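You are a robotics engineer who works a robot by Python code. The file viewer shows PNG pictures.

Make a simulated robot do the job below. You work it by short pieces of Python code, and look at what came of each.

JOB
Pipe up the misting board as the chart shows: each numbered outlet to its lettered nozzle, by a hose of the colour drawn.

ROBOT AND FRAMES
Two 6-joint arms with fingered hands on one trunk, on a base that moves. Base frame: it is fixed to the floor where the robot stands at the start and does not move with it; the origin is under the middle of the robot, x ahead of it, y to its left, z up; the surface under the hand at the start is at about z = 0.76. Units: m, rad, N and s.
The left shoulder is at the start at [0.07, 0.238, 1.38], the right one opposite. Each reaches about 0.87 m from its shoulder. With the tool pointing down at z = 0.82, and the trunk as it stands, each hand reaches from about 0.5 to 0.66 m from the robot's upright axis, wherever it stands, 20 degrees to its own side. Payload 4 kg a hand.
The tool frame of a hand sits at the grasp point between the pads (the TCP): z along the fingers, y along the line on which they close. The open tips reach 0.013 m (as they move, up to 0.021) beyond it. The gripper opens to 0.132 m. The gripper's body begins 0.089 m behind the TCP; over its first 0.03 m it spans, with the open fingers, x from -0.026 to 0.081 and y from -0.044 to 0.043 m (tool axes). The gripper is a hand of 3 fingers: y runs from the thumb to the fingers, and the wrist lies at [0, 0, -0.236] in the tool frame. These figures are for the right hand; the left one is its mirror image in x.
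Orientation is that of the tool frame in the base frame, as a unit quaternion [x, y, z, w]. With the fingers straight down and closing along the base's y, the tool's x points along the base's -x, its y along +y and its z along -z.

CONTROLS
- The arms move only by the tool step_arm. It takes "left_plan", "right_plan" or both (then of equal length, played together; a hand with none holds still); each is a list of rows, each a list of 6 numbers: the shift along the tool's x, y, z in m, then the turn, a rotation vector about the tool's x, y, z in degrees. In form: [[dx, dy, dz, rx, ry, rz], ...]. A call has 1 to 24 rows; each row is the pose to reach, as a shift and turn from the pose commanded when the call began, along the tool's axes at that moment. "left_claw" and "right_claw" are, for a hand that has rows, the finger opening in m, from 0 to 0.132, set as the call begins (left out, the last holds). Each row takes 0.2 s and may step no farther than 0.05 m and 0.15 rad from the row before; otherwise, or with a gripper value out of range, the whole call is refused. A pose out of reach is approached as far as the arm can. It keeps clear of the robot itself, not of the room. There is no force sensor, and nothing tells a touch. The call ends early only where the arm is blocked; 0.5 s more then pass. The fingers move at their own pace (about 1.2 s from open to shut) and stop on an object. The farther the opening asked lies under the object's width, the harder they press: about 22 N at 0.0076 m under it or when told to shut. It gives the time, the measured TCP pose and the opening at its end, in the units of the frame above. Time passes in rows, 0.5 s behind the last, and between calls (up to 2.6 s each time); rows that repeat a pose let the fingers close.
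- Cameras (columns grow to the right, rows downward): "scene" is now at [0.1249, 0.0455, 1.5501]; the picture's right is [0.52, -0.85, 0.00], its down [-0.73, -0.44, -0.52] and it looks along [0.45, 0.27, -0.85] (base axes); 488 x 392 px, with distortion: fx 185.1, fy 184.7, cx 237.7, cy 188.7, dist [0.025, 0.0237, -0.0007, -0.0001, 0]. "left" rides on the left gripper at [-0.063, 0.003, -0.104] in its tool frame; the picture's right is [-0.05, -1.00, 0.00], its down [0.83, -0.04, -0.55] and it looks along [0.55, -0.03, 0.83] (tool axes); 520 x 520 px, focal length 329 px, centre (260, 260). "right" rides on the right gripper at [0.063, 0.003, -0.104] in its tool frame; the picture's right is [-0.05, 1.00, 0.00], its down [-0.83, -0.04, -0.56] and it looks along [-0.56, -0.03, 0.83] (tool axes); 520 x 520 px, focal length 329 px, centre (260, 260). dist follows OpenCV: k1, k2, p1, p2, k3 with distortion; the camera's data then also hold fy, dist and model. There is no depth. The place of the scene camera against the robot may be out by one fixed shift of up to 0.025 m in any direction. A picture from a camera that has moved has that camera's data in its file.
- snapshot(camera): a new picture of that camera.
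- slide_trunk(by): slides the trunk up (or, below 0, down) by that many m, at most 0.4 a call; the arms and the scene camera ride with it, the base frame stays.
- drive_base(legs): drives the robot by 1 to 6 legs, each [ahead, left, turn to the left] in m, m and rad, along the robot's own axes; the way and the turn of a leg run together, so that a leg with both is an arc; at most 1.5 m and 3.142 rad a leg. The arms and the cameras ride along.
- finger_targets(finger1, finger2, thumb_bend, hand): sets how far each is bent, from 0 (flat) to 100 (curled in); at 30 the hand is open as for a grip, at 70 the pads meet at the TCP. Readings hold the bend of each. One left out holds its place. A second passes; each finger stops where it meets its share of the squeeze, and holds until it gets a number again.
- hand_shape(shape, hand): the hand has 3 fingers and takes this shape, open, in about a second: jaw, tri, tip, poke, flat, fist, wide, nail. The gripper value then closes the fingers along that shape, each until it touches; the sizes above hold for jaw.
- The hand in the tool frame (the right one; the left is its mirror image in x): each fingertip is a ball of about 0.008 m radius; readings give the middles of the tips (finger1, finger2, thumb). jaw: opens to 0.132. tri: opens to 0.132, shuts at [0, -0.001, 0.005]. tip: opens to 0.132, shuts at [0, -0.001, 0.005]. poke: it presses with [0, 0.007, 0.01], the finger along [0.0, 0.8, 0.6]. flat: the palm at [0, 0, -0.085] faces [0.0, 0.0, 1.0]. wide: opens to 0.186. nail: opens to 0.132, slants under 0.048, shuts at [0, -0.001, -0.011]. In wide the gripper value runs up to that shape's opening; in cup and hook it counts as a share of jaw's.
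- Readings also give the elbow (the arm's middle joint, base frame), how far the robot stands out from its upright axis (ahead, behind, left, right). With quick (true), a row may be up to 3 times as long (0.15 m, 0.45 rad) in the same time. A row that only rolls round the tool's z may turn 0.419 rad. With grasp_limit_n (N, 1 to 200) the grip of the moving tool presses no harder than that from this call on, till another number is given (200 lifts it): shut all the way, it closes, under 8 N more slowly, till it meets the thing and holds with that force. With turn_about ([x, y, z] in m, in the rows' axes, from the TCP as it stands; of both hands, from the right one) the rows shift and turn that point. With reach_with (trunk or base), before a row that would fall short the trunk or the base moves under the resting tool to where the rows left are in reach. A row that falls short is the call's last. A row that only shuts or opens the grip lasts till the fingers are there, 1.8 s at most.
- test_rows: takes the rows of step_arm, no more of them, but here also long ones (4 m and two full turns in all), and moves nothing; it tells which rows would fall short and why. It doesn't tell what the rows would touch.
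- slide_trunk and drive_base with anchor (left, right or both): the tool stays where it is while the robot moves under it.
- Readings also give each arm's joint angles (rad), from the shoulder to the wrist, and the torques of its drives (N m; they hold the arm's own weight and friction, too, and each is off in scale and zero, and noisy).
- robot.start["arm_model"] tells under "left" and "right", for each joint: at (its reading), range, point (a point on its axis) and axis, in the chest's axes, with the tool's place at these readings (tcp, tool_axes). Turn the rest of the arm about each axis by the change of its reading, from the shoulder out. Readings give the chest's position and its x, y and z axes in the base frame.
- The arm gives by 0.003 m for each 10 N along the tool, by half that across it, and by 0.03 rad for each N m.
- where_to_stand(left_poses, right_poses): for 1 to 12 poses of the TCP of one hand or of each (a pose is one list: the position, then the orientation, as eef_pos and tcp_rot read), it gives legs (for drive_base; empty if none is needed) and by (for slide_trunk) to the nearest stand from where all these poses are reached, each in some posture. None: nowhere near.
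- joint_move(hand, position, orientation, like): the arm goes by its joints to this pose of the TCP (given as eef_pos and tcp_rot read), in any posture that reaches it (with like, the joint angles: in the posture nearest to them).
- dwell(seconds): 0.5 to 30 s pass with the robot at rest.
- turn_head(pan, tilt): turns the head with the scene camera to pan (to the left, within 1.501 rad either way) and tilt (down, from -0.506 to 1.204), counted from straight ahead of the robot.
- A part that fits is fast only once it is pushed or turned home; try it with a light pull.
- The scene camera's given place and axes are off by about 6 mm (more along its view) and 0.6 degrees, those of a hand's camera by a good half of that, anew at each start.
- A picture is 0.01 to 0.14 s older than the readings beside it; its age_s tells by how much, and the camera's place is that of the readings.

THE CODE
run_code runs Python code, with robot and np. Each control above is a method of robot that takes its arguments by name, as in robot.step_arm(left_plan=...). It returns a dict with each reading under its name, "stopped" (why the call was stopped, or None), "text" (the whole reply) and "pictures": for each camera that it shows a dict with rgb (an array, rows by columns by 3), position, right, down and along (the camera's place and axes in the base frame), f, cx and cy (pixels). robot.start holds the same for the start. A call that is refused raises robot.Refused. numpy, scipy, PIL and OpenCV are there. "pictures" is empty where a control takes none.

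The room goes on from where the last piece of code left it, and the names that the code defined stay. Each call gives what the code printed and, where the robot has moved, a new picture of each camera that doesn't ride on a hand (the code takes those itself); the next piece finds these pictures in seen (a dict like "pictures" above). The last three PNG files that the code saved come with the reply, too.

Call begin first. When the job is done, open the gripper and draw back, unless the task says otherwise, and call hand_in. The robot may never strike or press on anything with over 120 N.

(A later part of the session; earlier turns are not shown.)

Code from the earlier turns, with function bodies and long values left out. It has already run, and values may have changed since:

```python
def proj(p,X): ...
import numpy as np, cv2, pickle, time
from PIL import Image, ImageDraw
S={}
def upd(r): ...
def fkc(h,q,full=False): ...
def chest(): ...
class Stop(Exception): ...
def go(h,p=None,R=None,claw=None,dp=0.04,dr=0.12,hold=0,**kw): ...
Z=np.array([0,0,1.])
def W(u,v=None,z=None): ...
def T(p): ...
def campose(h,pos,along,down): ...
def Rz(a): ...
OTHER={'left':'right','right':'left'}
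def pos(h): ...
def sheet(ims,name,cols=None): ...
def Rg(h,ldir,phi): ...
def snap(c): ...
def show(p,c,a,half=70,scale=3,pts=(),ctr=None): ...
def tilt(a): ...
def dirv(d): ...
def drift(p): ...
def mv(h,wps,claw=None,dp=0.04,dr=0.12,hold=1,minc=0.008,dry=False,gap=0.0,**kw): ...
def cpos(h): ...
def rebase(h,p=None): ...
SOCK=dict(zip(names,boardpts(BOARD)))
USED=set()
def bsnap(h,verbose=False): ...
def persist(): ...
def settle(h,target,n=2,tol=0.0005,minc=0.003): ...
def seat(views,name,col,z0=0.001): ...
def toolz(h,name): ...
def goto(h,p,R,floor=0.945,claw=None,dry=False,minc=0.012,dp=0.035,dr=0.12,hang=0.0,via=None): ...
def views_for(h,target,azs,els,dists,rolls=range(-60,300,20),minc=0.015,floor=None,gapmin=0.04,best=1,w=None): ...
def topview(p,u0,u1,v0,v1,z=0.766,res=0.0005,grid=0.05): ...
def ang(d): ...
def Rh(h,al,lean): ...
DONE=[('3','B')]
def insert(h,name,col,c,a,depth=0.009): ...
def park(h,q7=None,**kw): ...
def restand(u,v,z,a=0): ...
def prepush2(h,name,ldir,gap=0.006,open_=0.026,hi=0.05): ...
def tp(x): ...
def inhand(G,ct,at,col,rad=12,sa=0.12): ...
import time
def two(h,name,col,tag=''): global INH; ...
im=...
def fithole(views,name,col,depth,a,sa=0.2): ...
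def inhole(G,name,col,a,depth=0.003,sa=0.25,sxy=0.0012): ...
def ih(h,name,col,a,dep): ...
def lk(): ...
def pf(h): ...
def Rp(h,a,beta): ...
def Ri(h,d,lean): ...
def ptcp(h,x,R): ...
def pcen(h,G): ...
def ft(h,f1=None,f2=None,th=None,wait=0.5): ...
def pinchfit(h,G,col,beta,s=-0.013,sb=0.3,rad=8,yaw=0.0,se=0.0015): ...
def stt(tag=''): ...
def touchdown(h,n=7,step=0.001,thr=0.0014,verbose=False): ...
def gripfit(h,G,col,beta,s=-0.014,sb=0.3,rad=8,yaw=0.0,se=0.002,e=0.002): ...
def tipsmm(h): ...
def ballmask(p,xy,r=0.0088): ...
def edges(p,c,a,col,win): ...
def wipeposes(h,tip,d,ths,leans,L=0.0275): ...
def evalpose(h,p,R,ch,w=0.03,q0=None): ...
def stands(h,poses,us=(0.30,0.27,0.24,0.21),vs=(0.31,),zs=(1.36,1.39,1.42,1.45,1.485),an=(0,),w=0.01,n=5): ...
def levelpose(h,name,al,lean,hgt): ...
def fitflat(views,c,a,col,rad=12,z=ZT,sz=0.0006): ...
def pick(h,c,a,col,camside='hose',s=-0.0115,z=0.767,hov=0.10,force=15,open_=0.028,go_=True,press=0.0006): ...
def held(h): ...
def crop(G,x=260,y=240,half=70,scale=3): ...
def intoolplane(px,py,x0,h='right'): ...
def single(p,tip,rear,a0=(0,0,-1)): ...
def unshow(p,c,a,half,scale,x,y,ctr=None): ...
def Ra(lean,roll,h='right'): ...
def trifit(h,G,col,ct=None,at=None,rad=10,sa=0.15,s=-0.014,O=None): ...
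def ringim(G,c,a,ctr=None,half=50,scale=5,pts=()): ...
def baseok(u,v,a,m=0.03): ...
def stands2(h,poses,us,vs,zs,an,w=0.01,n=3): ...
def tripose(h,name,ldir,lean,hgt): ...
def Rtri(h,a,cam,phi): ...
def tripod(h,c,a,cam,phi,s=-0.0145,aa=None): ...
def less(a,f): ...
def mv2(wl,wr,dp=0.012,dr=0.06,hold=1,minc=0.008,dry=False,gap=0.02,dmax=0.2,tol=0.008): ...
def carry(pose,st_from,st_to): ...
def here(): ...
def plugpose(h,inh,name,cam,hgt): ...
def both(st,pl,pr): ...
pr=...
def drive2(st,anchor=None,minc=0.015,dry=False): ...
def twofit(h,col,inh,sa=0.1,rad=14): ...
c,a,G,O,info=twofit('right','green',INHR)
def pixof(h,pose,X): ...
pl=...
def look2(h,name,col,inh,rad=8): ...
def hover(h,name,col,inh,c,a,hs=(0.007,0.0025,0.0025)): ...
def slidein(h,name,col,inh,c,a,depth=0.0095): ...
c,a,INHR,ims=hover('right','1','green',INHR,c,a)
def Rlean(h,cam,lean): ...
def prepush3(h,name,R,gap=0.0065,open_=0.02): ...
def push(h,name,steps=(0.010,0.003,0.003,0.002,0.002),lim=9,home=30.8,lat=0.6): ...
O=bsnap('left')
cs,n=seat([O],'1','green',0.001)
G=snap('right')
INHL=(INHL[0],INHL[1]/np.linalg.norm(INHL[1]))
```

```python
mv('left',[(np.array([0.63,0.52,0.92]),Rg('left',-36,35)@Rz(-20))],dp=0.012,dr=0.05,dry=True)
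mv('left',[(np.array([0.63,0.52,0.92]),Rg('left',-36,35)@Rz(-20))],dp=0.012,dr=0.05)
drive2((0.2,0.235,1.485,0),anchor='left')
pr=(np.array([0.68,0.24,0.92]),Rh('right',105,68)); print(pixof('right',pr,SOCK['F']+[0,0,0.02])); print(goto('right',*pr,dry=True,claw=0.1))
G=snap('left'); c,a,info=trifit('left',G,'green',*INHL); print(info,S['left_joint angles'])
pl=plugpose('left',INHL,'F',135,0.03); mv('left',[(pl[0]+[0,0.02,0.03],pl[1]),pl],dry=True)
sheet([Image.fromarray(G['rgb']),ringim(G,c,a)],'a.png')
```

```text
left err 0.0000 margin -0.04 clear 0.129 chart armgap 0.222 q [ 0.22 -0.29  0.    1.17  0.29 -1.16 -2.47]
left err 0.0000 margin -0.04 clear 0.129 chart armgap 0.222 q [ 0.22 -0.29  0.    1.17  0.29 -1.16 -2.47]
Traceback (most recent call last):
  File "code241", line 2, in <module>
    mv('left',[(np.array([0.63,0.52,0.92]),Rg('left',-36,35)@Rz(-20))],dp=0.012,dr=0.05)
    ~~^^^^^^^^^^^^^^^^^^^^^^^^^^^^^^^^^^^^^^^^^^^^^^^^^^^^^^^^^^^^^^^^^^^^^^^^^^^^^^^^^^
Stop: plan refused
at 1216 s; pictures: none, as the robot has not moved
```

```python
drive2((0.19,0.24,1.485,15),anchor='left')
mv('left',[(np.array([0.63,0.52,0.92]),Rg('left',-36,30))],dp=0.012,dr=0.05)
drive2((0.2,0.235,1.485,0),anchor='left')
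pr=(np.array([0.68,0.24,0.92]),Rh('right',105,68)); print(pixof('right',pr,SOCK['F']+[0,0,0.02])); print(goto('right',*pr,dry=True,claw=0.1))
G=snap('left'); c,a,info=trifit('left',G,'green',*INHL); print(info,S['left_joint angles'])
pl=plugpose('left',INHL,'F',135,0.03); mv('left',[(pl[0]+[0,0.02,0.03],pl[1]),pl],dry=True)
sheet([Image.fromarray(G['rgb']),ringim(G,c,a)],'a.png')
```

```text
at [ 0.191  0.241  1.483 15.126]
at [ 0.196  0.239  1.483 -0.057]
(array([244., 146.]), 0.323)
no IK for goal []
False
{'n': [23], 'med': 0.21, 'score': 19.7, 's': -0.017, 'ct': array([-0.6,  1. , 21.5]), 'at': array([-0.037, -0.045,  0.998])} [-0.258, 0.393, 0.0, 1.728, 0.7, -1.026, -2.244]
left err 0.0000 margin 0.18 clear 0.064 chart armgap 0.355 q [-0.01 -0.07  0.    1.49  0.06 -1.43 -2.36]
at 1228 s; pictures: scene, a.png
```

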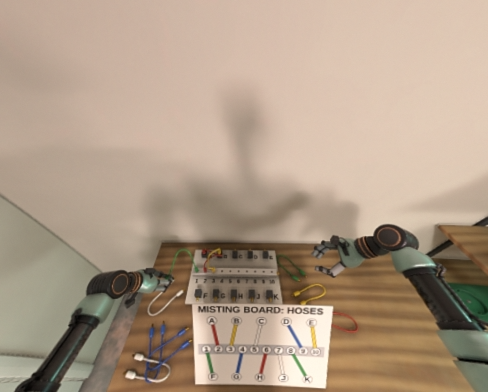

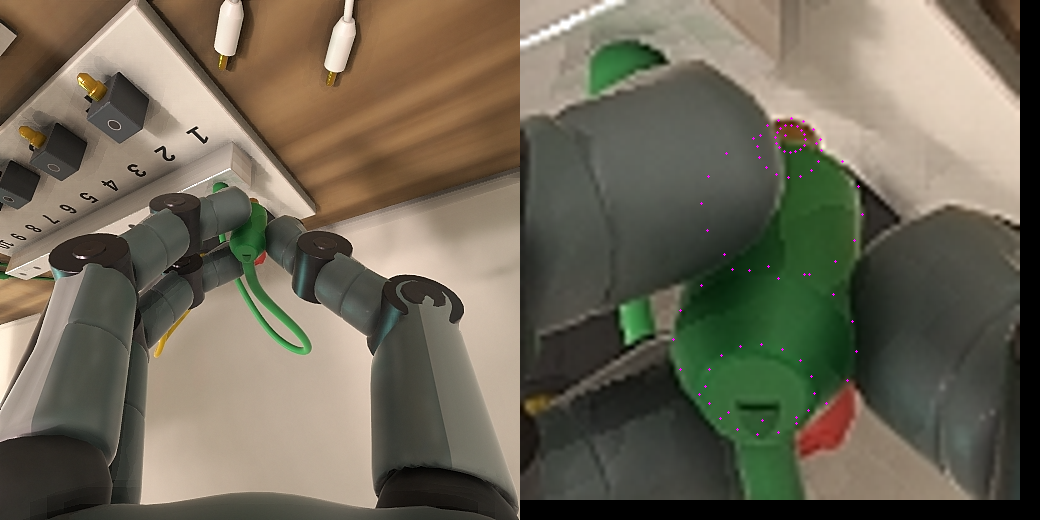

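```python
INHL=(info['ct']/1000,np.array(info['at'])/np.linalg.norm(info['at'])); pl=plugpose('left',INHL,'F',135,0.02)
mv('left',[(pl[0]+[0,0.02,0.035],pl[1]),pl],dp=0.012,dr=0.06,hold=2); go('right',claw=0.11,hold=0)
t0=time.time(); vs=views_for('right',SOCK['F']+[0,0,0.015],[-60,-70,-80,-90],[30,38,46],[0.24,0.28,0.32],floor=0.945,best=6,rolls=range(-40,60,20))
for v in vs: print({k:(round(float(v[k]),3)) for k in('az','el','d','roll','clear','gap')},v['p'])
print(time.time()-t0)
```

```text
{'az': -70.0, 'el': 46.0, 'd': 0.32, 'roll': 40.0, 'clear': 0.027, 'gap': 0.065} [0.6668 0.29   0.9663]
{'az': -80.0, 'el': 46.0, 'd': 0.32, 'roll': 0.0, 'clear': 0.038, 'gap': 0.095} [0.6401 0.2833 0.967 ]
{'az': -90.0, 'el': 46.0, 'd': 0.32, 'roll': -40.0, 'clear': 0.056, 'gap': 0.07} [0.613  0.28   0.9657]
9.173210144042969
at 1232 s; pictures: scene
```

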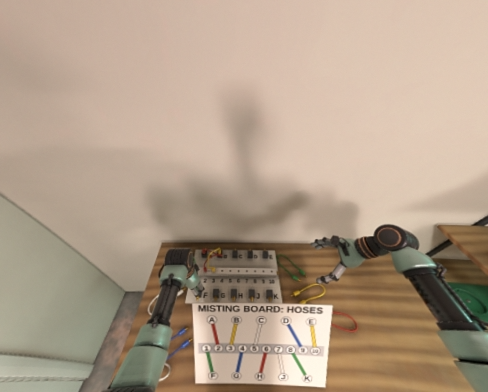

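```python
v=vs[1]; goto('right',v['p'],v['R']); go('right',hold=2)
c,a,INH2,ims,O,G=look2('left','F','green',INHL); c1,a1,info=trifit('left',G,'green',*INHL); print('own',((c1+0.0138*a1-SOCK['F'])*1000).round(1),tilt(a1),info)
sheet(ims+[ringim(O,c1,a1,ctr=SOCK['F']+[0,0,0.016],half=36,scale=6,pts=[SOCK['F']]),Image.fromarray(O['rgb'])],'a.png')
```

```text
tip [-3.6  0.2 21.4] tilt 0.9 inh [-1.2  1.3 20.3] [-0.04 -0.03  1.  ] t-cmd [-2.9  0.   0.3] 30.9 [ 0.2 -0.1 -0.1 -0.  -0.1 -0.1] 6 6
own [-2.7  0.6 20.8] (np.float64(1.2), np.float64(68.0)) {'n': [20], 'med': 0.18, 'score': 16.1, 's': -0.0165, 'ct': array([-0.8,  0.8, 20.9]), 'at': array([-0.048, -0.061,  0.997])}
at 1236 s; pictures: scene
```

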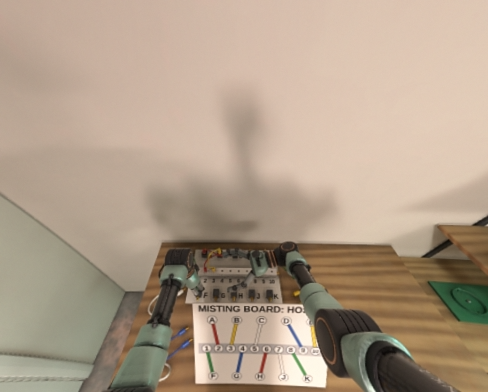

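```python
_sheet0=globals().get('_sheet0',sheet)
def sheet(ims,name='a.png',cols=None):
    _sheet0(ims,name,cols); im=Image.open(name)
    if im.width>1760: im.resize((1760,int(im.height*1760/im.width)),Image.LANCZOS).save(name)
INHL=INH2; c,a,INHL,ims=hover('left','F','green',INHL,c,a); G=bsnap('left'); c1,a1,info=trifit('left',G,'green',*INHL); print('own',((c1+0.0138*a1-SOCK['F'])*1000).round(1),tilt(a1),info)
sheet(ims+[Image.fromarray(bsnap('right')['rgb'])],'a.png')
```

```text
tip [0.8 0.5 7.4] tilt 0.5 inh [-0.9  1.1 20.7] [-0.03 -0.04  1.  ] t-cmd [-2.6  0.6  1. ] 24.4 [ 0.  -0.  -0.  -0.1  0.1  0. ] 5 6
tip [-0.2  0.3  2.7] tilt 1.0 inh [-0.7  0.9 21.1] [-0.05 -0.05  1.  ] t-cmd [-3.1  0.6  1.6] 26.2 [ 0.3 -0.  -0.1 -0.1  0.2 -0. ] 3 6
own [-0.3  0.3  2.8] (np.float64(0.8), np.float64(81.0)) {'n': [20], 'med': 0.14, 'score': 18.1, 's': -0.0165, 'ct': array([-0.8,  0.9, 21. ]), 'at': array([-0.047, -0.053,  0.997])}
at 1238 s; pictures: scene, a.png
```

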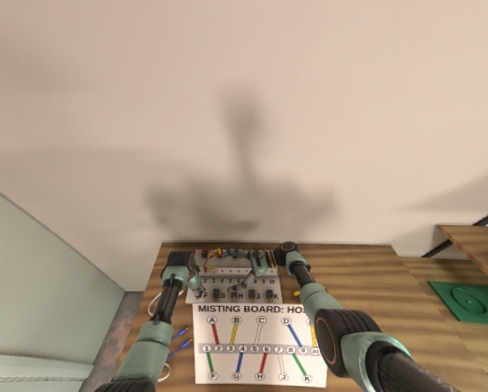

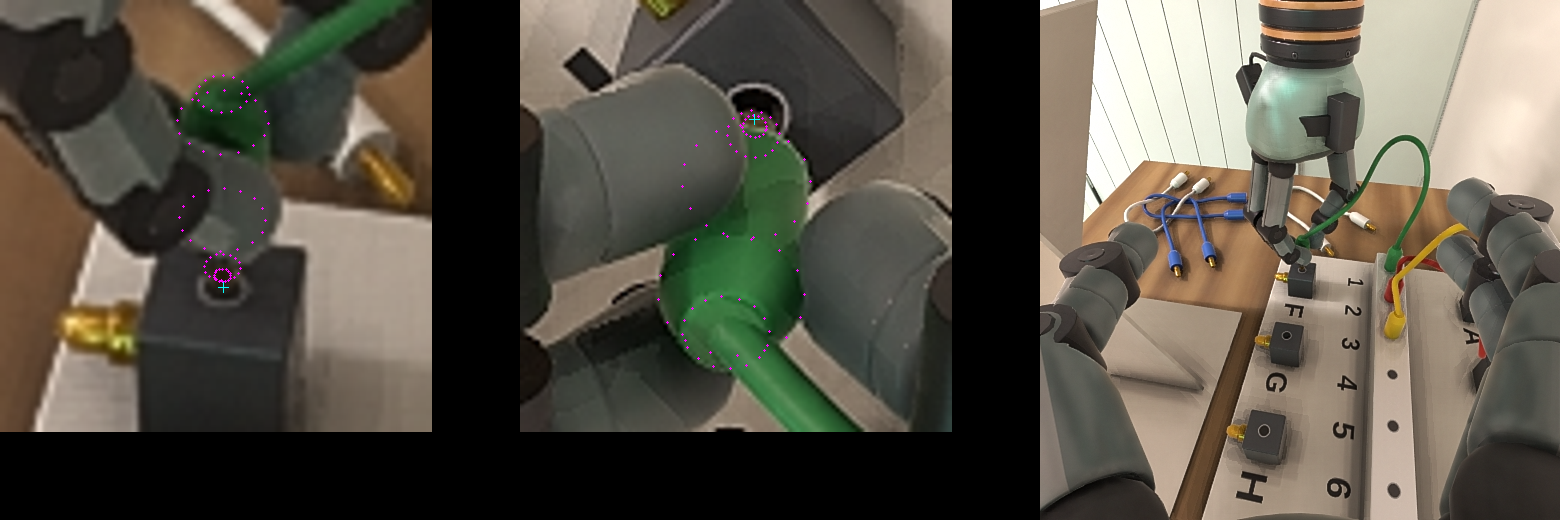

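```python
ims=slidein('left','F','green',INHL,c,a,depth=0.0105); sheet(ims,'a.png')
```

```text
rigid tip [ 0.4 -0.6 -3.4] t-cmd [-2.6 -0.2  1.2] tq 7.76 5.51
rigid tip [ 1.2 -1.3 -9.6] t-cmd [-1.9 -0.7  2.5] tq 6.67 3.79
gap [0.  0.  5.5] [12]
at 1241 s; pictures: scene, a.png
```

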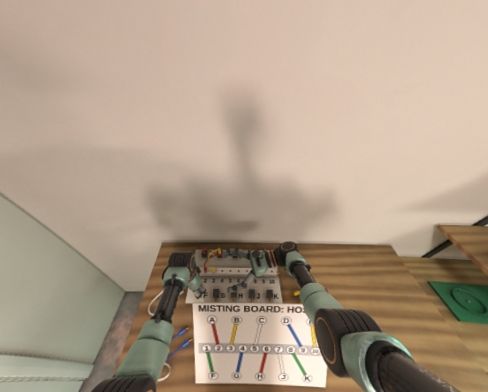

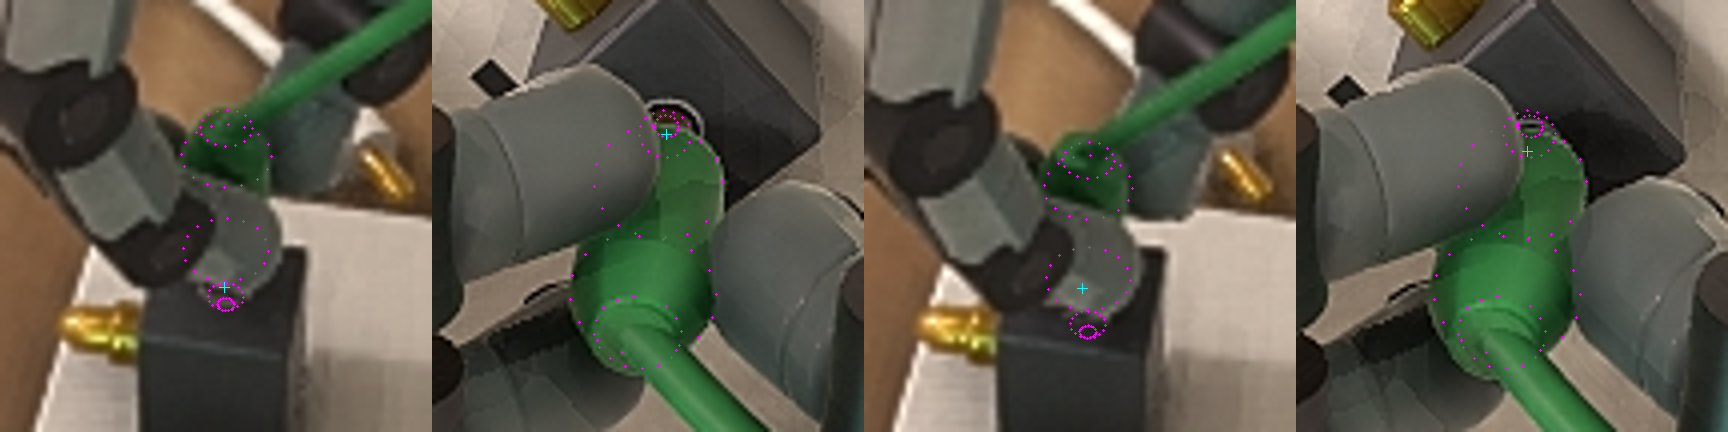

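```python
src='''
_sheet0=globals().get('_sheet0',sheet)
def sheet(ims,name='a.png',cols=None):
    _sheet0(ims,name,cols); im=Image.open(name)
    if im.width>1760: im.resize((1760,int(im.height*1760/im.width)),Image.LANCZOS).save(name)
def push(h,name,first=0.010,lim=8.5,home=31.3,lat=0.5,n=8):
    t0,d0,G=toolz(h,name); t=t0; tq0=S[h+'_joint torques'][0]; tot=0
    for i in range(n):
        dz=first if i==0 else (0.003 if i<3 else 0.002); e=(t0-t)/1000*lat; e[2]=-dz; zp=t[2]; tot+=dz
        mv(h,[(cpos(h)+e,None)],dp=0.002,hold=2,minc=0.003,tol=0.02); t,d,G=toolz(h,name)
        print(' tool',t.round(1),'defl',(d-d0).round(1),'dtq %.1f'%(tq0-S[h+'_joint torques'][0]),(np.array(S[h+'_fingertips'])[:,1]*1000).round())
        if t[2]<home-3 or (d-d0)[2]>lim or (t[2]<home+0.7 and zp-t[2]<0.8): break
    mv(h,[(cpos(h)+[-(d-d0)[0]*-0.001,-(d-d0)[1]*-0.001,(d-d0)[2]*0.001+0.006],None)],dp=0.004,hold=0,minc=0.003,tol=0.02); go(h,claw=0.03,hold=2)
def checkseat(h,name,col,up=0.025,other=True):
    if up: mv(h,[(cpos(h)+[0,0,up],None)],dp=0.01,hold=2,minc=0.003)
    G=bsnap(h); O=bsnap(OTHER[h]); ims=[]
    for p in ([G,O] if other else [G]):
        try: cs,n=seat([p],name,col,0.001); print('seat',p['hand'],((cs-SOCK[name])*1000).round(1),n)
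        except Exception as e: print('seat',p['hand'],'failed')
        ims.append(ringim(p,SOCK[name],-Z,half=50 if p is G else 31,scale=5 if p is G else 8))
    return ims,G,O
'''
open('lib27.py','a').write(src); exec(src)
prepush3('left','F',Rlean('left',135,0)); push('left','F'); ims,G,O=checkseat('left','F','green'); sheet(ims+[Image.fromarray(O['rgb'])],'a.png')
```

```text
tips [[-12.4, 7.0, 3.9], [12.2, 7.4, 5.1], [-0.6, -8.0, 4.2]]
 tool [ 3.1  2.1 37.4] defl [ 0.5 -0.6  1.4] dtq 1.4 [ 5.  6. -9.]
 tool [ 4.2  3.1 36.5] defl [ 1.9 -0.   3.4] dtq 2.9 [ 7.  7. -8.]
 tool [ 3.6  2.8 34.8] defl [ 2.2 -0.1  4.7] dtq 3.1 [ 7.  7. -7.]
 tool [ 2.9  3.  31.8] defl [1.9 0.1 3.7] dtq 3.7 [ 7.  7. -7.]
 tool [ 2.7  2.8 30.8] defl [ 1.9 -0.   4.7] dtq 4.7 [ 7.  7. -7.]
 tool [ 2.4  2.3 29.2] defl [ 1.7 -0.5  5.1] dtq 3.9 [ 4.  6. -9.]
 tool [ 2.3  2.3 29.7] defl [ 1.5 -0.7  7.7] dtq 4.4 [ 3.  6. -9.]
seat left [0.2 0.1 0.1] [42]
seat right [-0.1 -0.  -2. ] [26]
at 1259 s; pictures: scene, a.png
```

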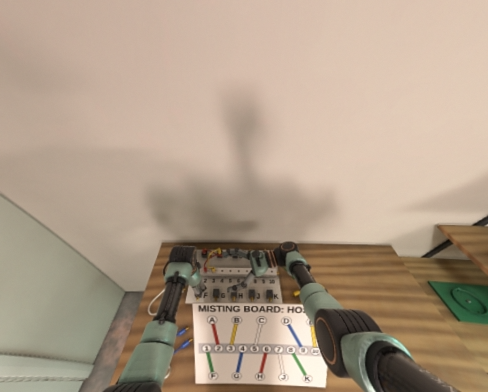

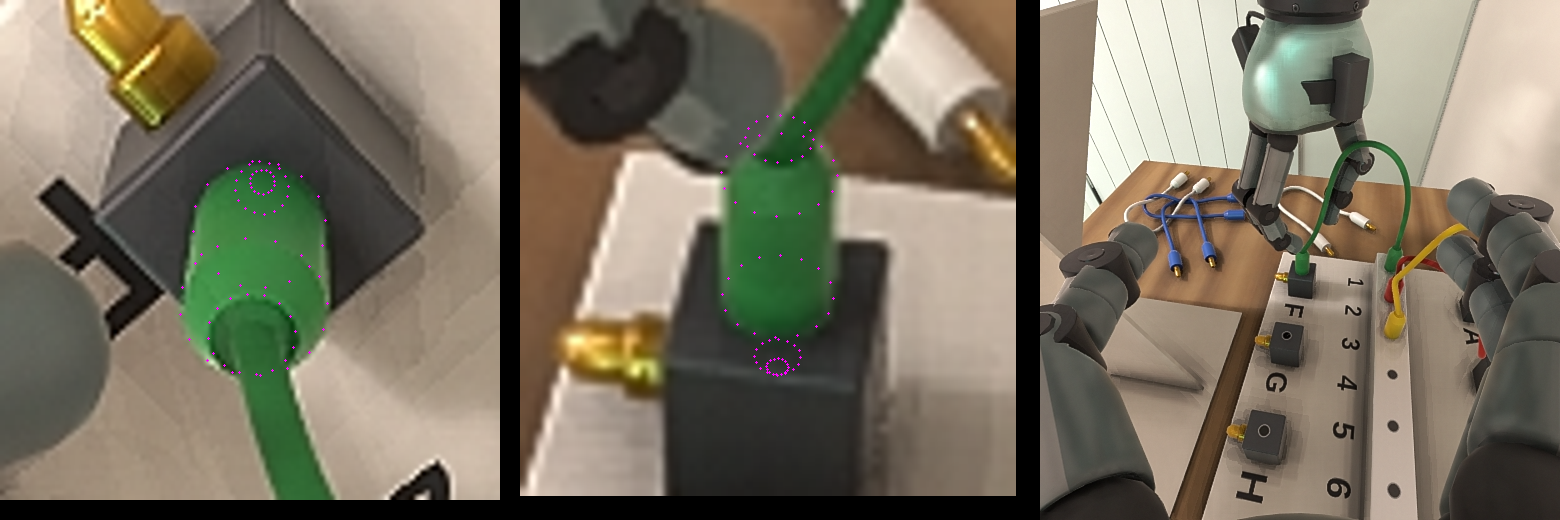

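```python
USED.add('F'); DONE.append(('1','F')); persist()
mv('left',[(cpos('left')+dirv(125)*0.03+[0,0,0.04],None),(cpos('left')+dirv(115)*0.08+[0,0,0.07],None)],dp=0.015,hold=0)
go('right',claw=0.03,hold=0); park('right',q7=0)
drive2((0.12,0.28,1.485,0))
p,R=campose('left',W(0.53,0.54,1.10),W(0,0,-1),W(-1,0.3,0)); goto('left',T(p),R,claw=0.13); go('left',hold=2); G=bsnap('left',True); print(S['left_joint angles'])
topview(G,0.33,0.72,0.37,0.68,z=0.766,res=0.0004).save('a.png')
```

```text
at [ 0.123  0.278  1.483 -0.115]
left holes ['G'] fix mm [-0.9  0.9  1.  -0.6 -0.6  0. ] res 0.04000000000000001
[-0.417, 0.283, 0.0, 2.042, 0.344, -1.03, 1.342]
at 1278 s; pictures: scene, a.png
```

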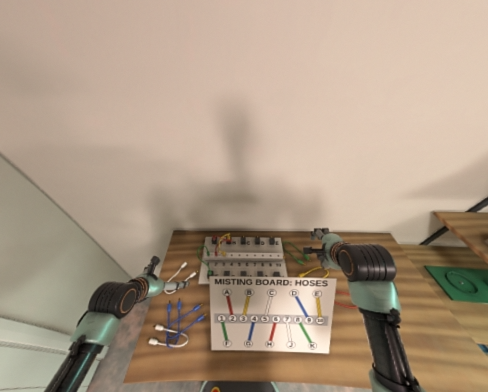

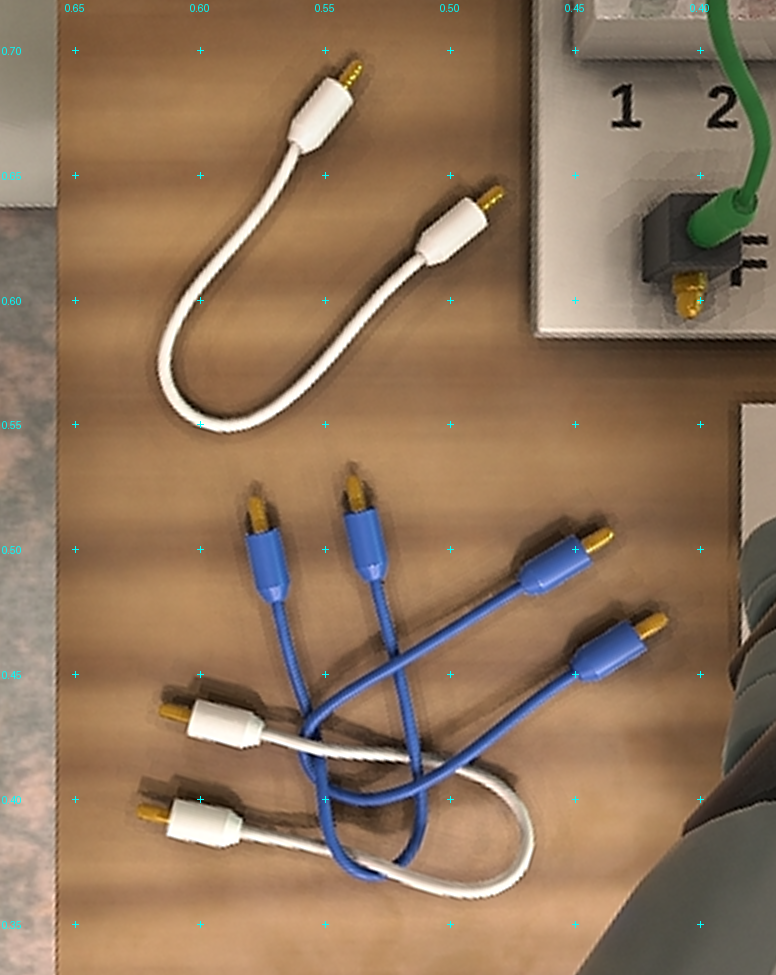

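```python
ims=[]
for cp in ([0.43,0.53,0.93],[0.47,0.60,0.92]):
    p,R=campose('left',W(cp),W(np.array([0.41,0.53,0.77])-cp)+W(-0.02,0,0),W(1,0.0,0)); 
    if not goto('left',T(p),R,dry=True): continue
    goto('left',T(p),R); go('left',hold=2); G2=bsnap('left'); ims.append(topview(G2,0.35,0.48,0.46,0.59,z=0.768,res=0.00016))
sheet(ims+[topview(G,0.35,0.48,0.46,0.59,z=0.768,res=0.00016)],'a.png')
```

```text
ok [ 0.49  0.02  0.    0.27  0.02 -1.6  -1.64] [0.0564 0.3353 0.0222 0.0256]
no IK for goal []
at 1289 s; pictures: scene, a.png
```

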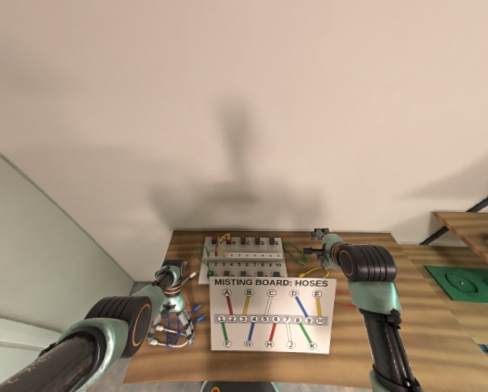

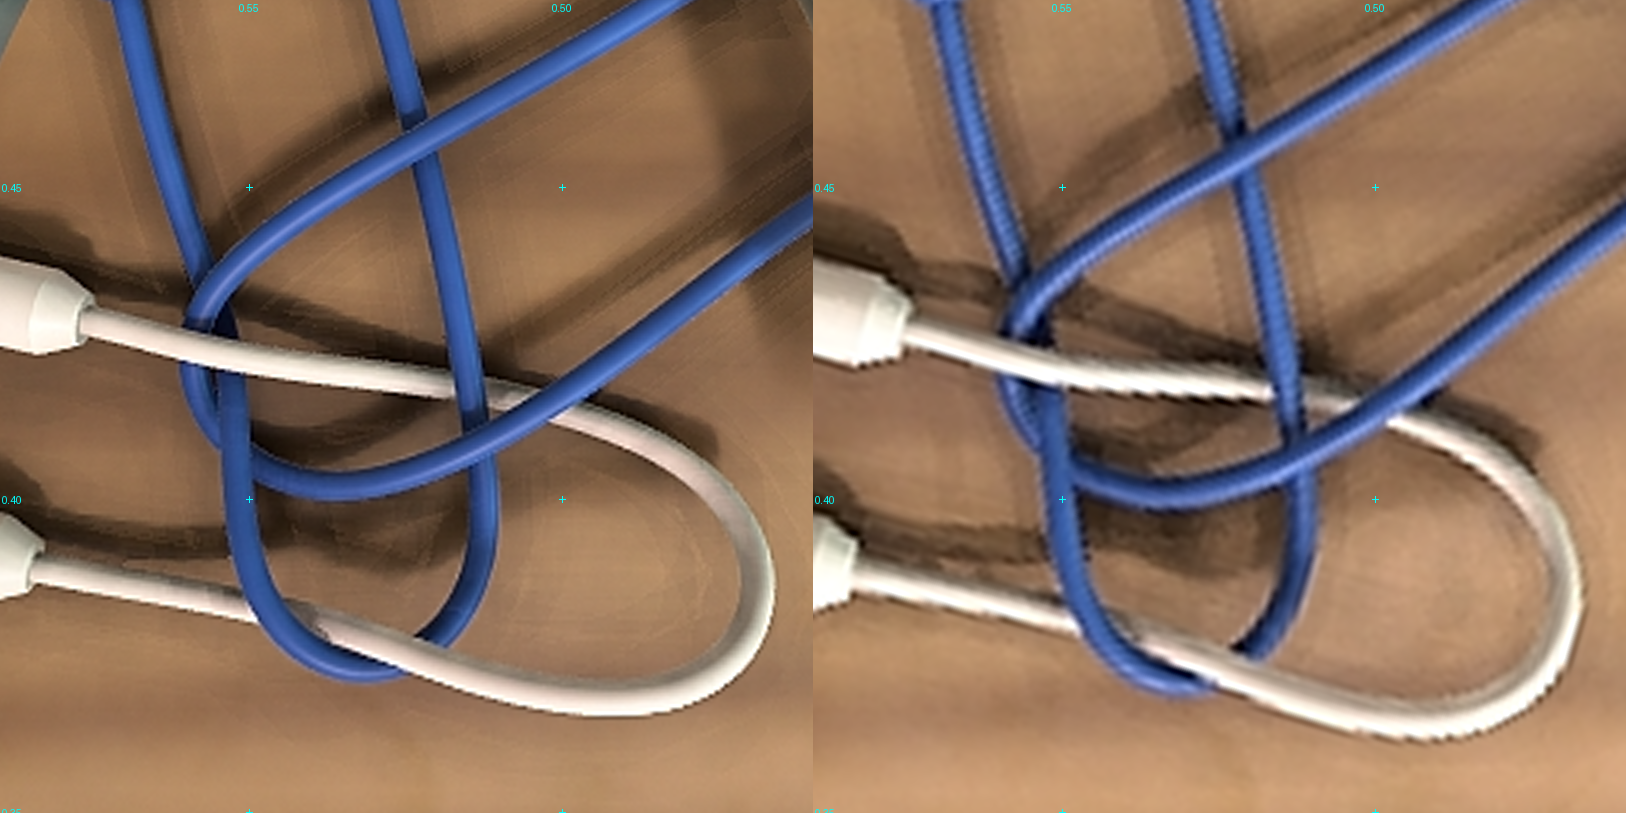

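```python
src='''
NC=np.array([0,0,-0.012])
def spheres(h,q,ch=None,w=0.04):
    c,Rc=ch or chest(); p,R,pts,axs=fkc(h,q,True); p=c+Rc@p; R=Rc@R; pts=c+pts@Rc.T; ax=Rc@axs[5]; L=[];sg=1 if h=='right' else -1
    def seg(a,b,r,n,tag):
        for t in np.linspace(0,1,n): L.append((*(a+(b-a)*t),r,tag))
    seg(pts[1],pts[3],0.06,6,0); seg(pts[3],pts[4],0.055,3,1); seg(pts[4],pts[5],0.041,7,1); seg(pts[5]-0.025*ax,pts[5]+0.025*ax,0.042,2,2)
    tp=lambda x,y,z:p+R@np.array([sg*x,y,z])
    seg(tp(0,0,-0.2),tp(0,0,-0.14),0.034,3,3)
    seg(tp(0,-0.018,-0.11),tp(0,0.018,-0.11),0.031,2,3)
    seg(tp(0.065,0,-0.11),tp(0.065,0,-0.11),0.02,1,4)
    nail=S.get(h+'_shape')=='nail' and w<0.05; ky=0.045+w*0.2 if not nail else 0.05+w*0.12
    for x,s in((0.012,1),(-0.012,1),(0,-1)):
        seg(tp(x,s*0.030,-0.085),tp(x,s*ky,-0.046),0.011,3,5); seg(tp(x,s*ky,-0.046),tp(x,s*(w/2+0.008),-0.012 if nail else 0.005),0.0095,4,6)
    A=np.array(L); A[:,:3]=T(A[:,:3]); return A
def nailpose(h,c,a,s=-0.0115,lean=0,zb=0.7685):
    R=Rg(h,ang(a),lean); x=np.array(c)+s*np.array([a[0],a[1],0]); x[2]=zb; return x-T(R@NC),R
'''
open('lib27.py','a').write(src); exec(src)
PL_={}
for k,c0,d,col in (('Bb',(0.501,0.446),-60,'blue'),('Bf',(0.466,0.424),-58,'blue'),('Ar',(0.516,0.536),8,'blue'),('Al',(0.507,0.576),8,'blue'),('W2u',(0.433,0.603),80,'white'),('W2l',(0.393,0.612),82,'white'),('W1r',(0.636,0.489),-48,'white'),('W1l',(0.685,0.544),-35,'white')):
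    c,a,info=fitflat([G],[*c0,0.767],dirv(d),col,rad=5,z=0.767); PL_[k]=(c,a); print(k,c,round(ang(a)),info['score'])
for ln in (0,5,9):
    g,R=nailpose('left',*PL_['Bf'],lean=ln); print(ln,stands('left',[(g,R),(g+[0,0,0.1],R)],us=(0.12,0.06),vs=(0.2,0.25),zs=(1.42,1.485),w=0.05,n=2))
```

```text
Bb [0.5005 0.4481 0.767 ] -58 41.6
Bf [0.4664 0.4263 0.767 ] -58 41.3
Ar [0.5161 0.5362 0.767 ] 12 36.5
Al [0.5077 0.5754 0.767 ] 12 38.5
W2u [0.4338 0.6027 0.767 ] 76 37.7
W2l [0.394  0.6114 0.767 ] 77 34.8
W1r [0.6353 0.4904 0.767 ] -49 38.9
W1l [0.6835 0.5448 0.767 ] -37 39.0
0 [(np.float64(0.04348550790451715), (0.06, 0.2, 1.485, 0), np.float64(0.25), np.float64(0.001), 'chart', np.float64(0.94)), (np.float64(0.04348064849799925), (0.12, 0.2, 1.485, 0), np.float64(0.25), np.float64(0.001), 'chart', np.float64(1.17))]
5 [(np.float64(0.04874081086354431), (0.12, 0.2, 1.42, 0), np.float64(0.3), np.float64(0.006), 'chart', np.float64(1.52)), (np.float64(0.04874080202938769), (0.06, 0.2, 1.485, 0), np.float64(0.29), np.float64(0.006), 'chart', np.float64(0.98))]
9 [(np.float64(0.04878932491786689), (0.12, 0.2, 1.42, 0), np.float64(0.34), np.float64(0.006), 'chart', np.float64(1.53)), (np.float64(0.04878926356896098), (0.06, 0.2, 1.485, 0), np.float64(0.29), np.float64(0.006), 'chart', np.float64(0.99))]
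at 1289 s; pictures: none, as the robot has not moved
```

```python
src='''
def drag(h,c,a,col,d,turn=0,lean=0,z=0.767,hov=0.07,s=-0.0115,up=0.004,floor=0.945,camside='hose',minc=0.005):
    """slide a lying plug by d with a light fingertip grip"""
    def pose(c,a):
        R=Rg(h,ang(a)+(0 if camside=='hose' else 180),lean); x=np.array(c)+s*np.array([a[0],a[1],0]); x[2]=z+0.0012+0.012*abs(np.sin(np.radians(lean)))
        return x-T(R@np.array([0,0,0.0047])),R
    g,R=pose(c,a); goto(h,g+[0,0,hov],R,claw=0.026,floor=floor,minc=minc)
    mv(h,[(g+[0,0,0.04],R)],dp=0.02,hold=2,minc=minc); G=bsnap(h); c,a,info=fitflat([G],c,a,col,rad=14,z=z); print('plug',c,round(ang(a),1),info['score']); im=show(G,c,a,70,3)
    if info['score']<25: sheet([im]); raise Stop('bad fit')
    g,R=pose(c,a); e=drift(G); e[2]=0
    mv(h,[(g-e+[0,0,0.018],R),(g-e+[0,0,0.0005],R)],dp=0.007,hold=2,minc=minc); go(h,claw=0.004,hold=1,grasp_limit_n=5)
    p=cpos(h); R2=Rz(turn)@R; mv(h,[(p+[0,0,up],None),(p+d+[0,0,up],R2),(p+d+[0,0,0.0005],R2)],dp=0.012,dr=0.08,hold=0,minc=minc); print(tipsmm(h))
    go(h,claw=0.028,hold=1,grasp_limit_n=20); mv(h,[(cpos(h)+[0,0,0.05],None)],dp=0.015,hold=2,minc=minc); G=bsnap(h)
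    a2=Rz(turn)@a; c2=c+s*a+d-s*a2; c2,a2,info=fitflat([G],c2,a2,col,rad=30,z=z); print('now',c2,round(ang(a2),1),info['score'])
    return c2,a2,G,im
'''
open('lib27.py','a').write(src); exec(src)
mv('left',[(cpos('left')+[0,0,0.08],None)],dp=0.03,hold=0); go('left',claw=0.026,hold=0); drive2((0.09,0.22,1.485,0))
c,a,G,im=drag('left',*PL_['Bb'],'blue',np.array([0.052,0.010,0]),turn=14,lean=0); PL_['Bb']=(c,a)
sheet([im,Image.fromarray(G['rgb'])])
```

```text
left err 0.0346 margin 0.00 clear 0.056 chart armgap 0.355 q [ 0.17  0.03  0.    1.1   0.03 -2.01 -1.63]
Traceback (most recent call last):
  File "code251", line 18, in <module>
    mv('left',[(cpos('left')+[0,0,0.08],None)],dp=0.03,hold=0); go('left',claw=0.026,hold=0); drive2((0.09,0.22,1.485,0))
    ~~^^^^^^^^^^^^^^^^^^^^^^^^^^^^^^^^^^^^^^^^^^^^^^^^^^^^^^^^
Stop: plan refused
at 1289 s; pictures: none, as the robot has not moved
```

```python
goto('left',np.array([0.53,0.54,0.90]),Rg('left',-30,0),claw=0.026); drive2((0.09,0.22,1.485,0))
c,a,G,im=drag('left',*PL_['Bb'],'blue',np.array([0.052,0.010,0]),turn=14,lean=0); PL_['Bb']=(c,a)
sheet([im,Image.fromarray(G['rgb'])])
```

```text
at [ 0.088  0.221  1.484 -0.458]
plug [0.4997 0.449  0.767 ] -58.7 66.0
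left err 0.0000 margin 0.25 clear 0.004 chart armgap 0.355 q [ 0.09 -0.    0.    1.05  0.   -1.14 -2.59]
Traceback (most recent call last):
  File "code252", line 2, in <module>
    c,a,G,im=drag('left',*PL_['Bb'],'blue',np.array([0.052,0.010,0]),turn=14,lean=0); PL_['Bb']=(c,a)
             ~~~~^^^^^^^^^^^^^^^^^^^^^^^^^^^^^^^^^^^^^^^^^^^^^^^^^^^^^^^^^^^^^^^^^^^
Stop: plan refused
at 1296 s; pictures: scene
```

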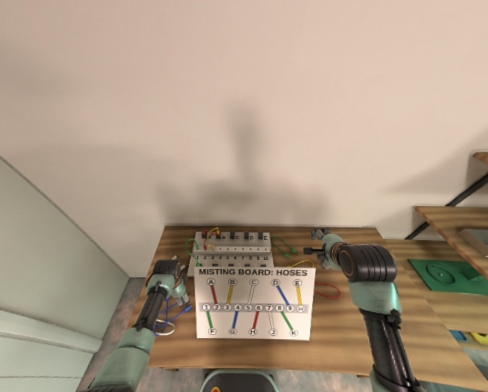

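```python
c,a,G,im=drag('left',*PL_['Bb'],'blue',np.array([0.052,0.012,0]),turn=10,lean=7,hov=0.045); PL_['Bb']=(c,a)
sheet([im,Image.fromarray(G['rgb'])])
```

```text
plug [0.502 0.449 0.767] -58.9 66.1
[[-11.6, 14.8, 4.9], [12.1, 10.3, 5.6], [-0.6, -13.4, 4.2]]
now [0.5527 0.4665 0.767 ] -36.2 69.1
at 1306 s; pictures: scene, a.png
```

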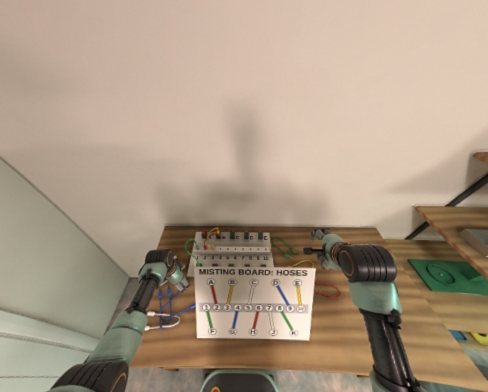

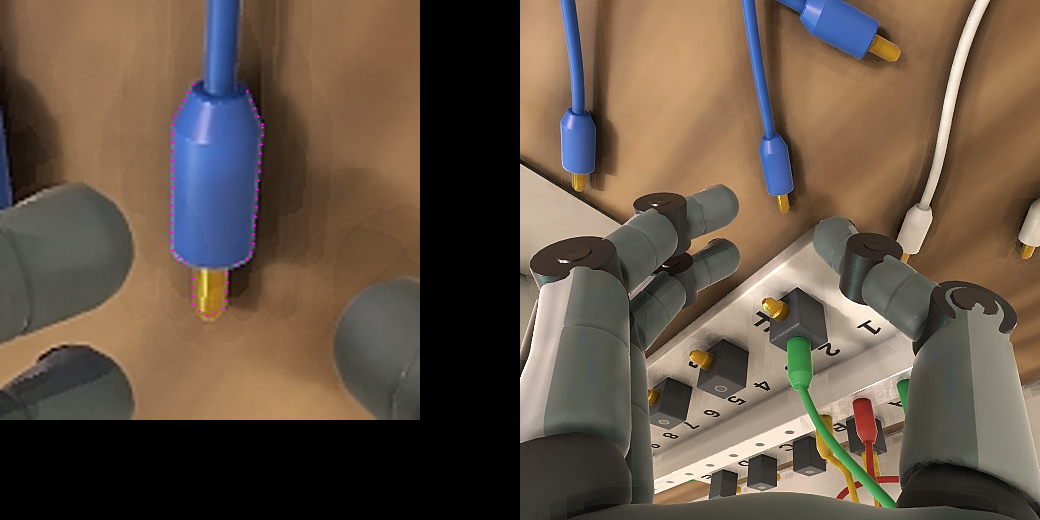

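```python
def overview(h,u,v,zc=1.06,down=(0,-1,0),claw=0.12):
    p,R=campose(h,W(u,v,zc),W(0,0,-1),W(down)); goto(h,T(p),R,claw=claw); go(h,hold=2); return bsnap(h)
G=overview('left',0.50,0.54,1.06,down=(-1,0.2,0)); topview(G,0.34,0.66,0.38,0.67,z=0.766,res=0.0004).save('a.png')
```

```text
at 1316 s; pictures: scene, a.png
```

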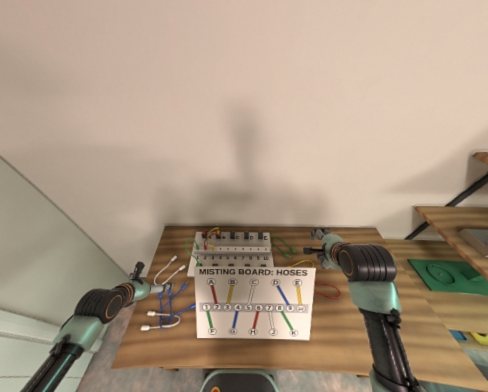

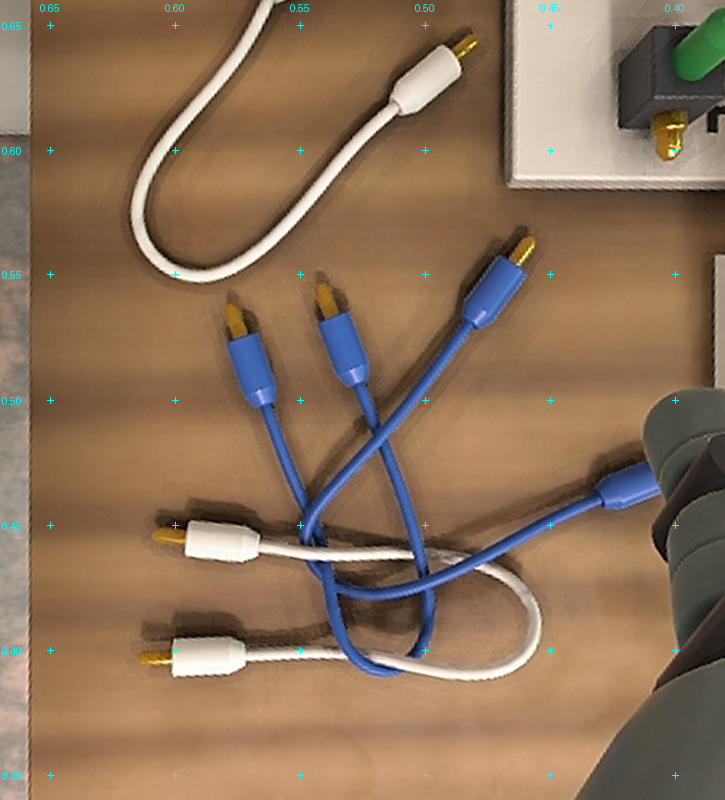

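```python
src='''
def overview(h,u,v,zc=1.06,down=(0,-1,0),claw=0.12):
    p,R=campose(h,W(u,v,zc),W(0,0,-1),W(down)); goto(h,T(p),R,claw=claw); go(h,hold=2); return bsnap(h)
def nailpick(h,c,a,col,z=0.767,hov=0.08,floor=0.945,minc=0.005,s=-0.0115,rad=14):
    if S[h+'_shape']!='nail': upd(robot.hand_shape(shape='nail',hand=h))
    go(h,claw=0.025,hold=0,grasp_limit_n=20); g,R=nailpose(h,c,a,s); goto(h,g+[0,0,hov],R,floor=floor)
    mv(h,[(g+[0,0,0.04],R)],dp=0.02,hold=2,minc=minc); G=bsnap(h); c,a,info=fitflat([G],c,a,col,rad=rad,z=z); print('plug',c,round(ang(a),1),info['score']); ims=[show(G,c,a,70,3)]
    if info['score']<25: sheet(ims); raise Stop('bad fit')
    g,R=nailpose(h,c,a,s); mv(h,[(g+[0,0,0.02],R)],dp=0.012,hold=2,minc=minc); settle(h,g+[0,0,0.02],n=1); mv(h,[(cpos(h)+[0,0,-0.016],None)],dp=0.005,hold=2,minc=minc)
    touchdown(h,n=8); G=snap(h); print('ball z',(T(G['tool'][0])[2]+0.012).round(4)); ims.append(crop(G,260,255))
    go(h,claw=0.0,hold=2,grasp_limit_n=5); upd(robot.dwell(seconds=0.6)); print(tipsmm(h)); ims.append(crop(snap(h),260,255))
    mv(h,[(cpos(h)+[0,0,0.02],None)],dp=0.006,hold=1,minc=minc); print(tipsmm(h)); ims.append(crop(snap(h),260,255))
    return c,a,ims
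'''
open('lib27.py','a').write(src); exec(src)
c,a,info=fitflat([G],*PL_['Bb'],'blue',rad=5,z=0.767); print(c,ang(a))
c,a,ims=nailpick('left',c,a,'blue'); sheet(ims)
```

```text
[0.5533 0.466  0.767 ] -36.418527535733034
plug [0.5522 0.4665 0.767 ] -36.9 81.8
ball z 0.7684
[[-12.4, 11.5, -10.9], [12.4, 12.1, -11.2], [-0.2, -14.2, -12.3]]
[[-12.4, 11.5, -10.9], [12.4, 12.1, -11.2], [-0.2, -14.2, -12.3]]
at 1340 s; pictures: scene, a.png
```

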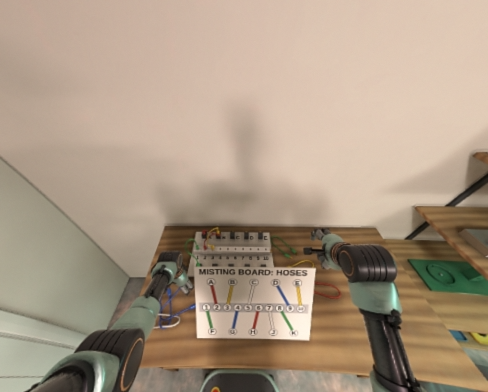

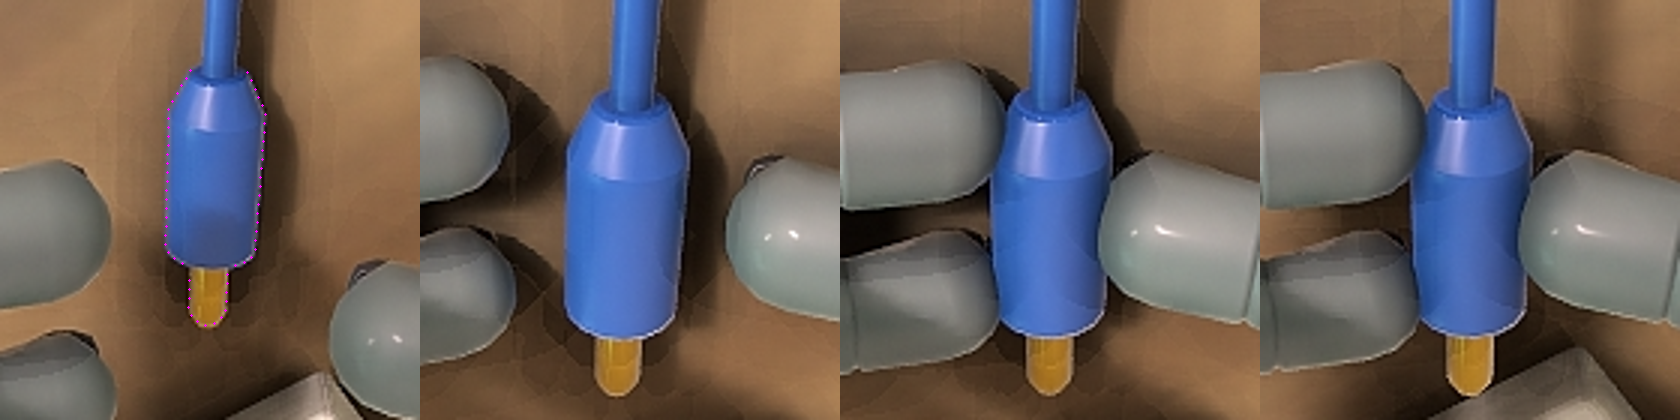

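```python
vs=views_for('right',np.array([0.47,0.53,0.80]),[-100,-90,-80],[50,56],[0.55,0.62],floor=0.945,best=2,rolls=range(-40,60,20))
for v in vs: print({k:(round(float(v[k]),3)) for k in('az','el','d','roll','clear','gap')},v['p'])
v=vs[0]; goto('right',v['p'],v['R'],claw=0.12); go('right',hold=1); ims=[]
def mon():
    O=snap('right'); m=proj(O,W(0.48,0.53,0.82))[0].astype(int); ims.append(crop(O,m[0],m[1],110,2.5)); print(cpos('left'),tipsmm('left'))
mon()
for d in ([0,0.015,0.04],[0,0.02,0.045]):
    mv('left',[(cpos('left')+d,None)],dp=0.008,hold=2); mon()
sheet(ims)
```

```text
{'az': -100.0, 'el': 50.0, 'd': 0.62, 'roll': -20.0, 'clear': 0.167, 'gap': 0.195} [0.4124 0.2197 1.1851]
{'az': -90.0, 'el': 50.0, 'd': 0.62, 'roll': 20.0, 'clear': 0.139, 'gap': 0.211} [0.4715 0.2148 1.1854]
[0.5407 0.4712 0.7783] [[-12.4, 11.5, -10.9], [12.4, 12.1, -11.2], [-0.2, -14.2, -12.3]]
[0.5407 0.4862 0.8183] [[-12.4, 11.5, -10.9], [12.4, 12.1, -11.2], [-0.2, -14.2, -12.3]]
[0.5407 0.5062 0.8633] [[-13.0, 8.9, -10.9], [12.3, 10.7, -9.7], [0.6, -14.0, -12.3]]
at 1349 s; pictures: scene, a.png
```

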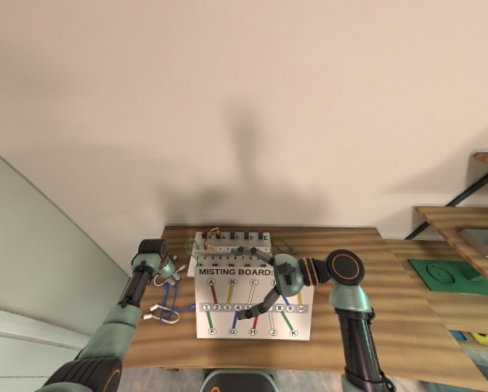

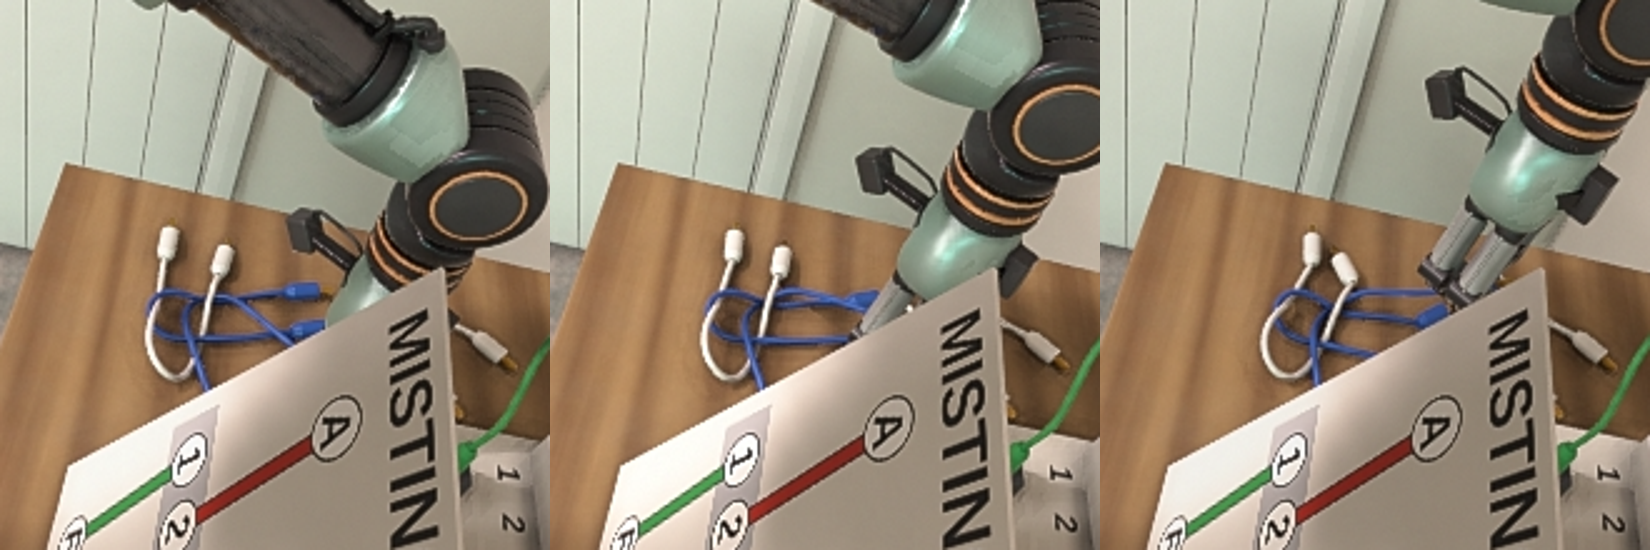

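```python
import inspect
print(held('left') if 'held' in globals() else None)
print(pos('left'), pos('right'))
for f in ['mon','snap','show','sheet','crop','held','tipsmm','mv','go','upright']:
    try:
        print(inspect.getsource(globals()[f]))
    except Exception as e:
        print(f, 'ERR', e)
```

```text
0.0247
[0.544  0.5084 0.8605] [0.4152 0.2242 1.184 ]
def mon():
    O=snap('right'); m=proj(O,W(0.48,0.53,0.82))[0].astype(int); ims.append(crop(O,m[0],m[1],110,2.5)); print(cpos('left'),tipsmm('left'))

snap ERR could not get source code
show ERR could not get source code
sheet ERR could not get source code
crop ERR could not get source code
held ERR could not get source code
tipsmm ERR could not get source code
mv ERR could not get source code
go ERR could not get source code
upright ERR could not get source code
at 1349 s; pictures: none, as the robot has not moved
```

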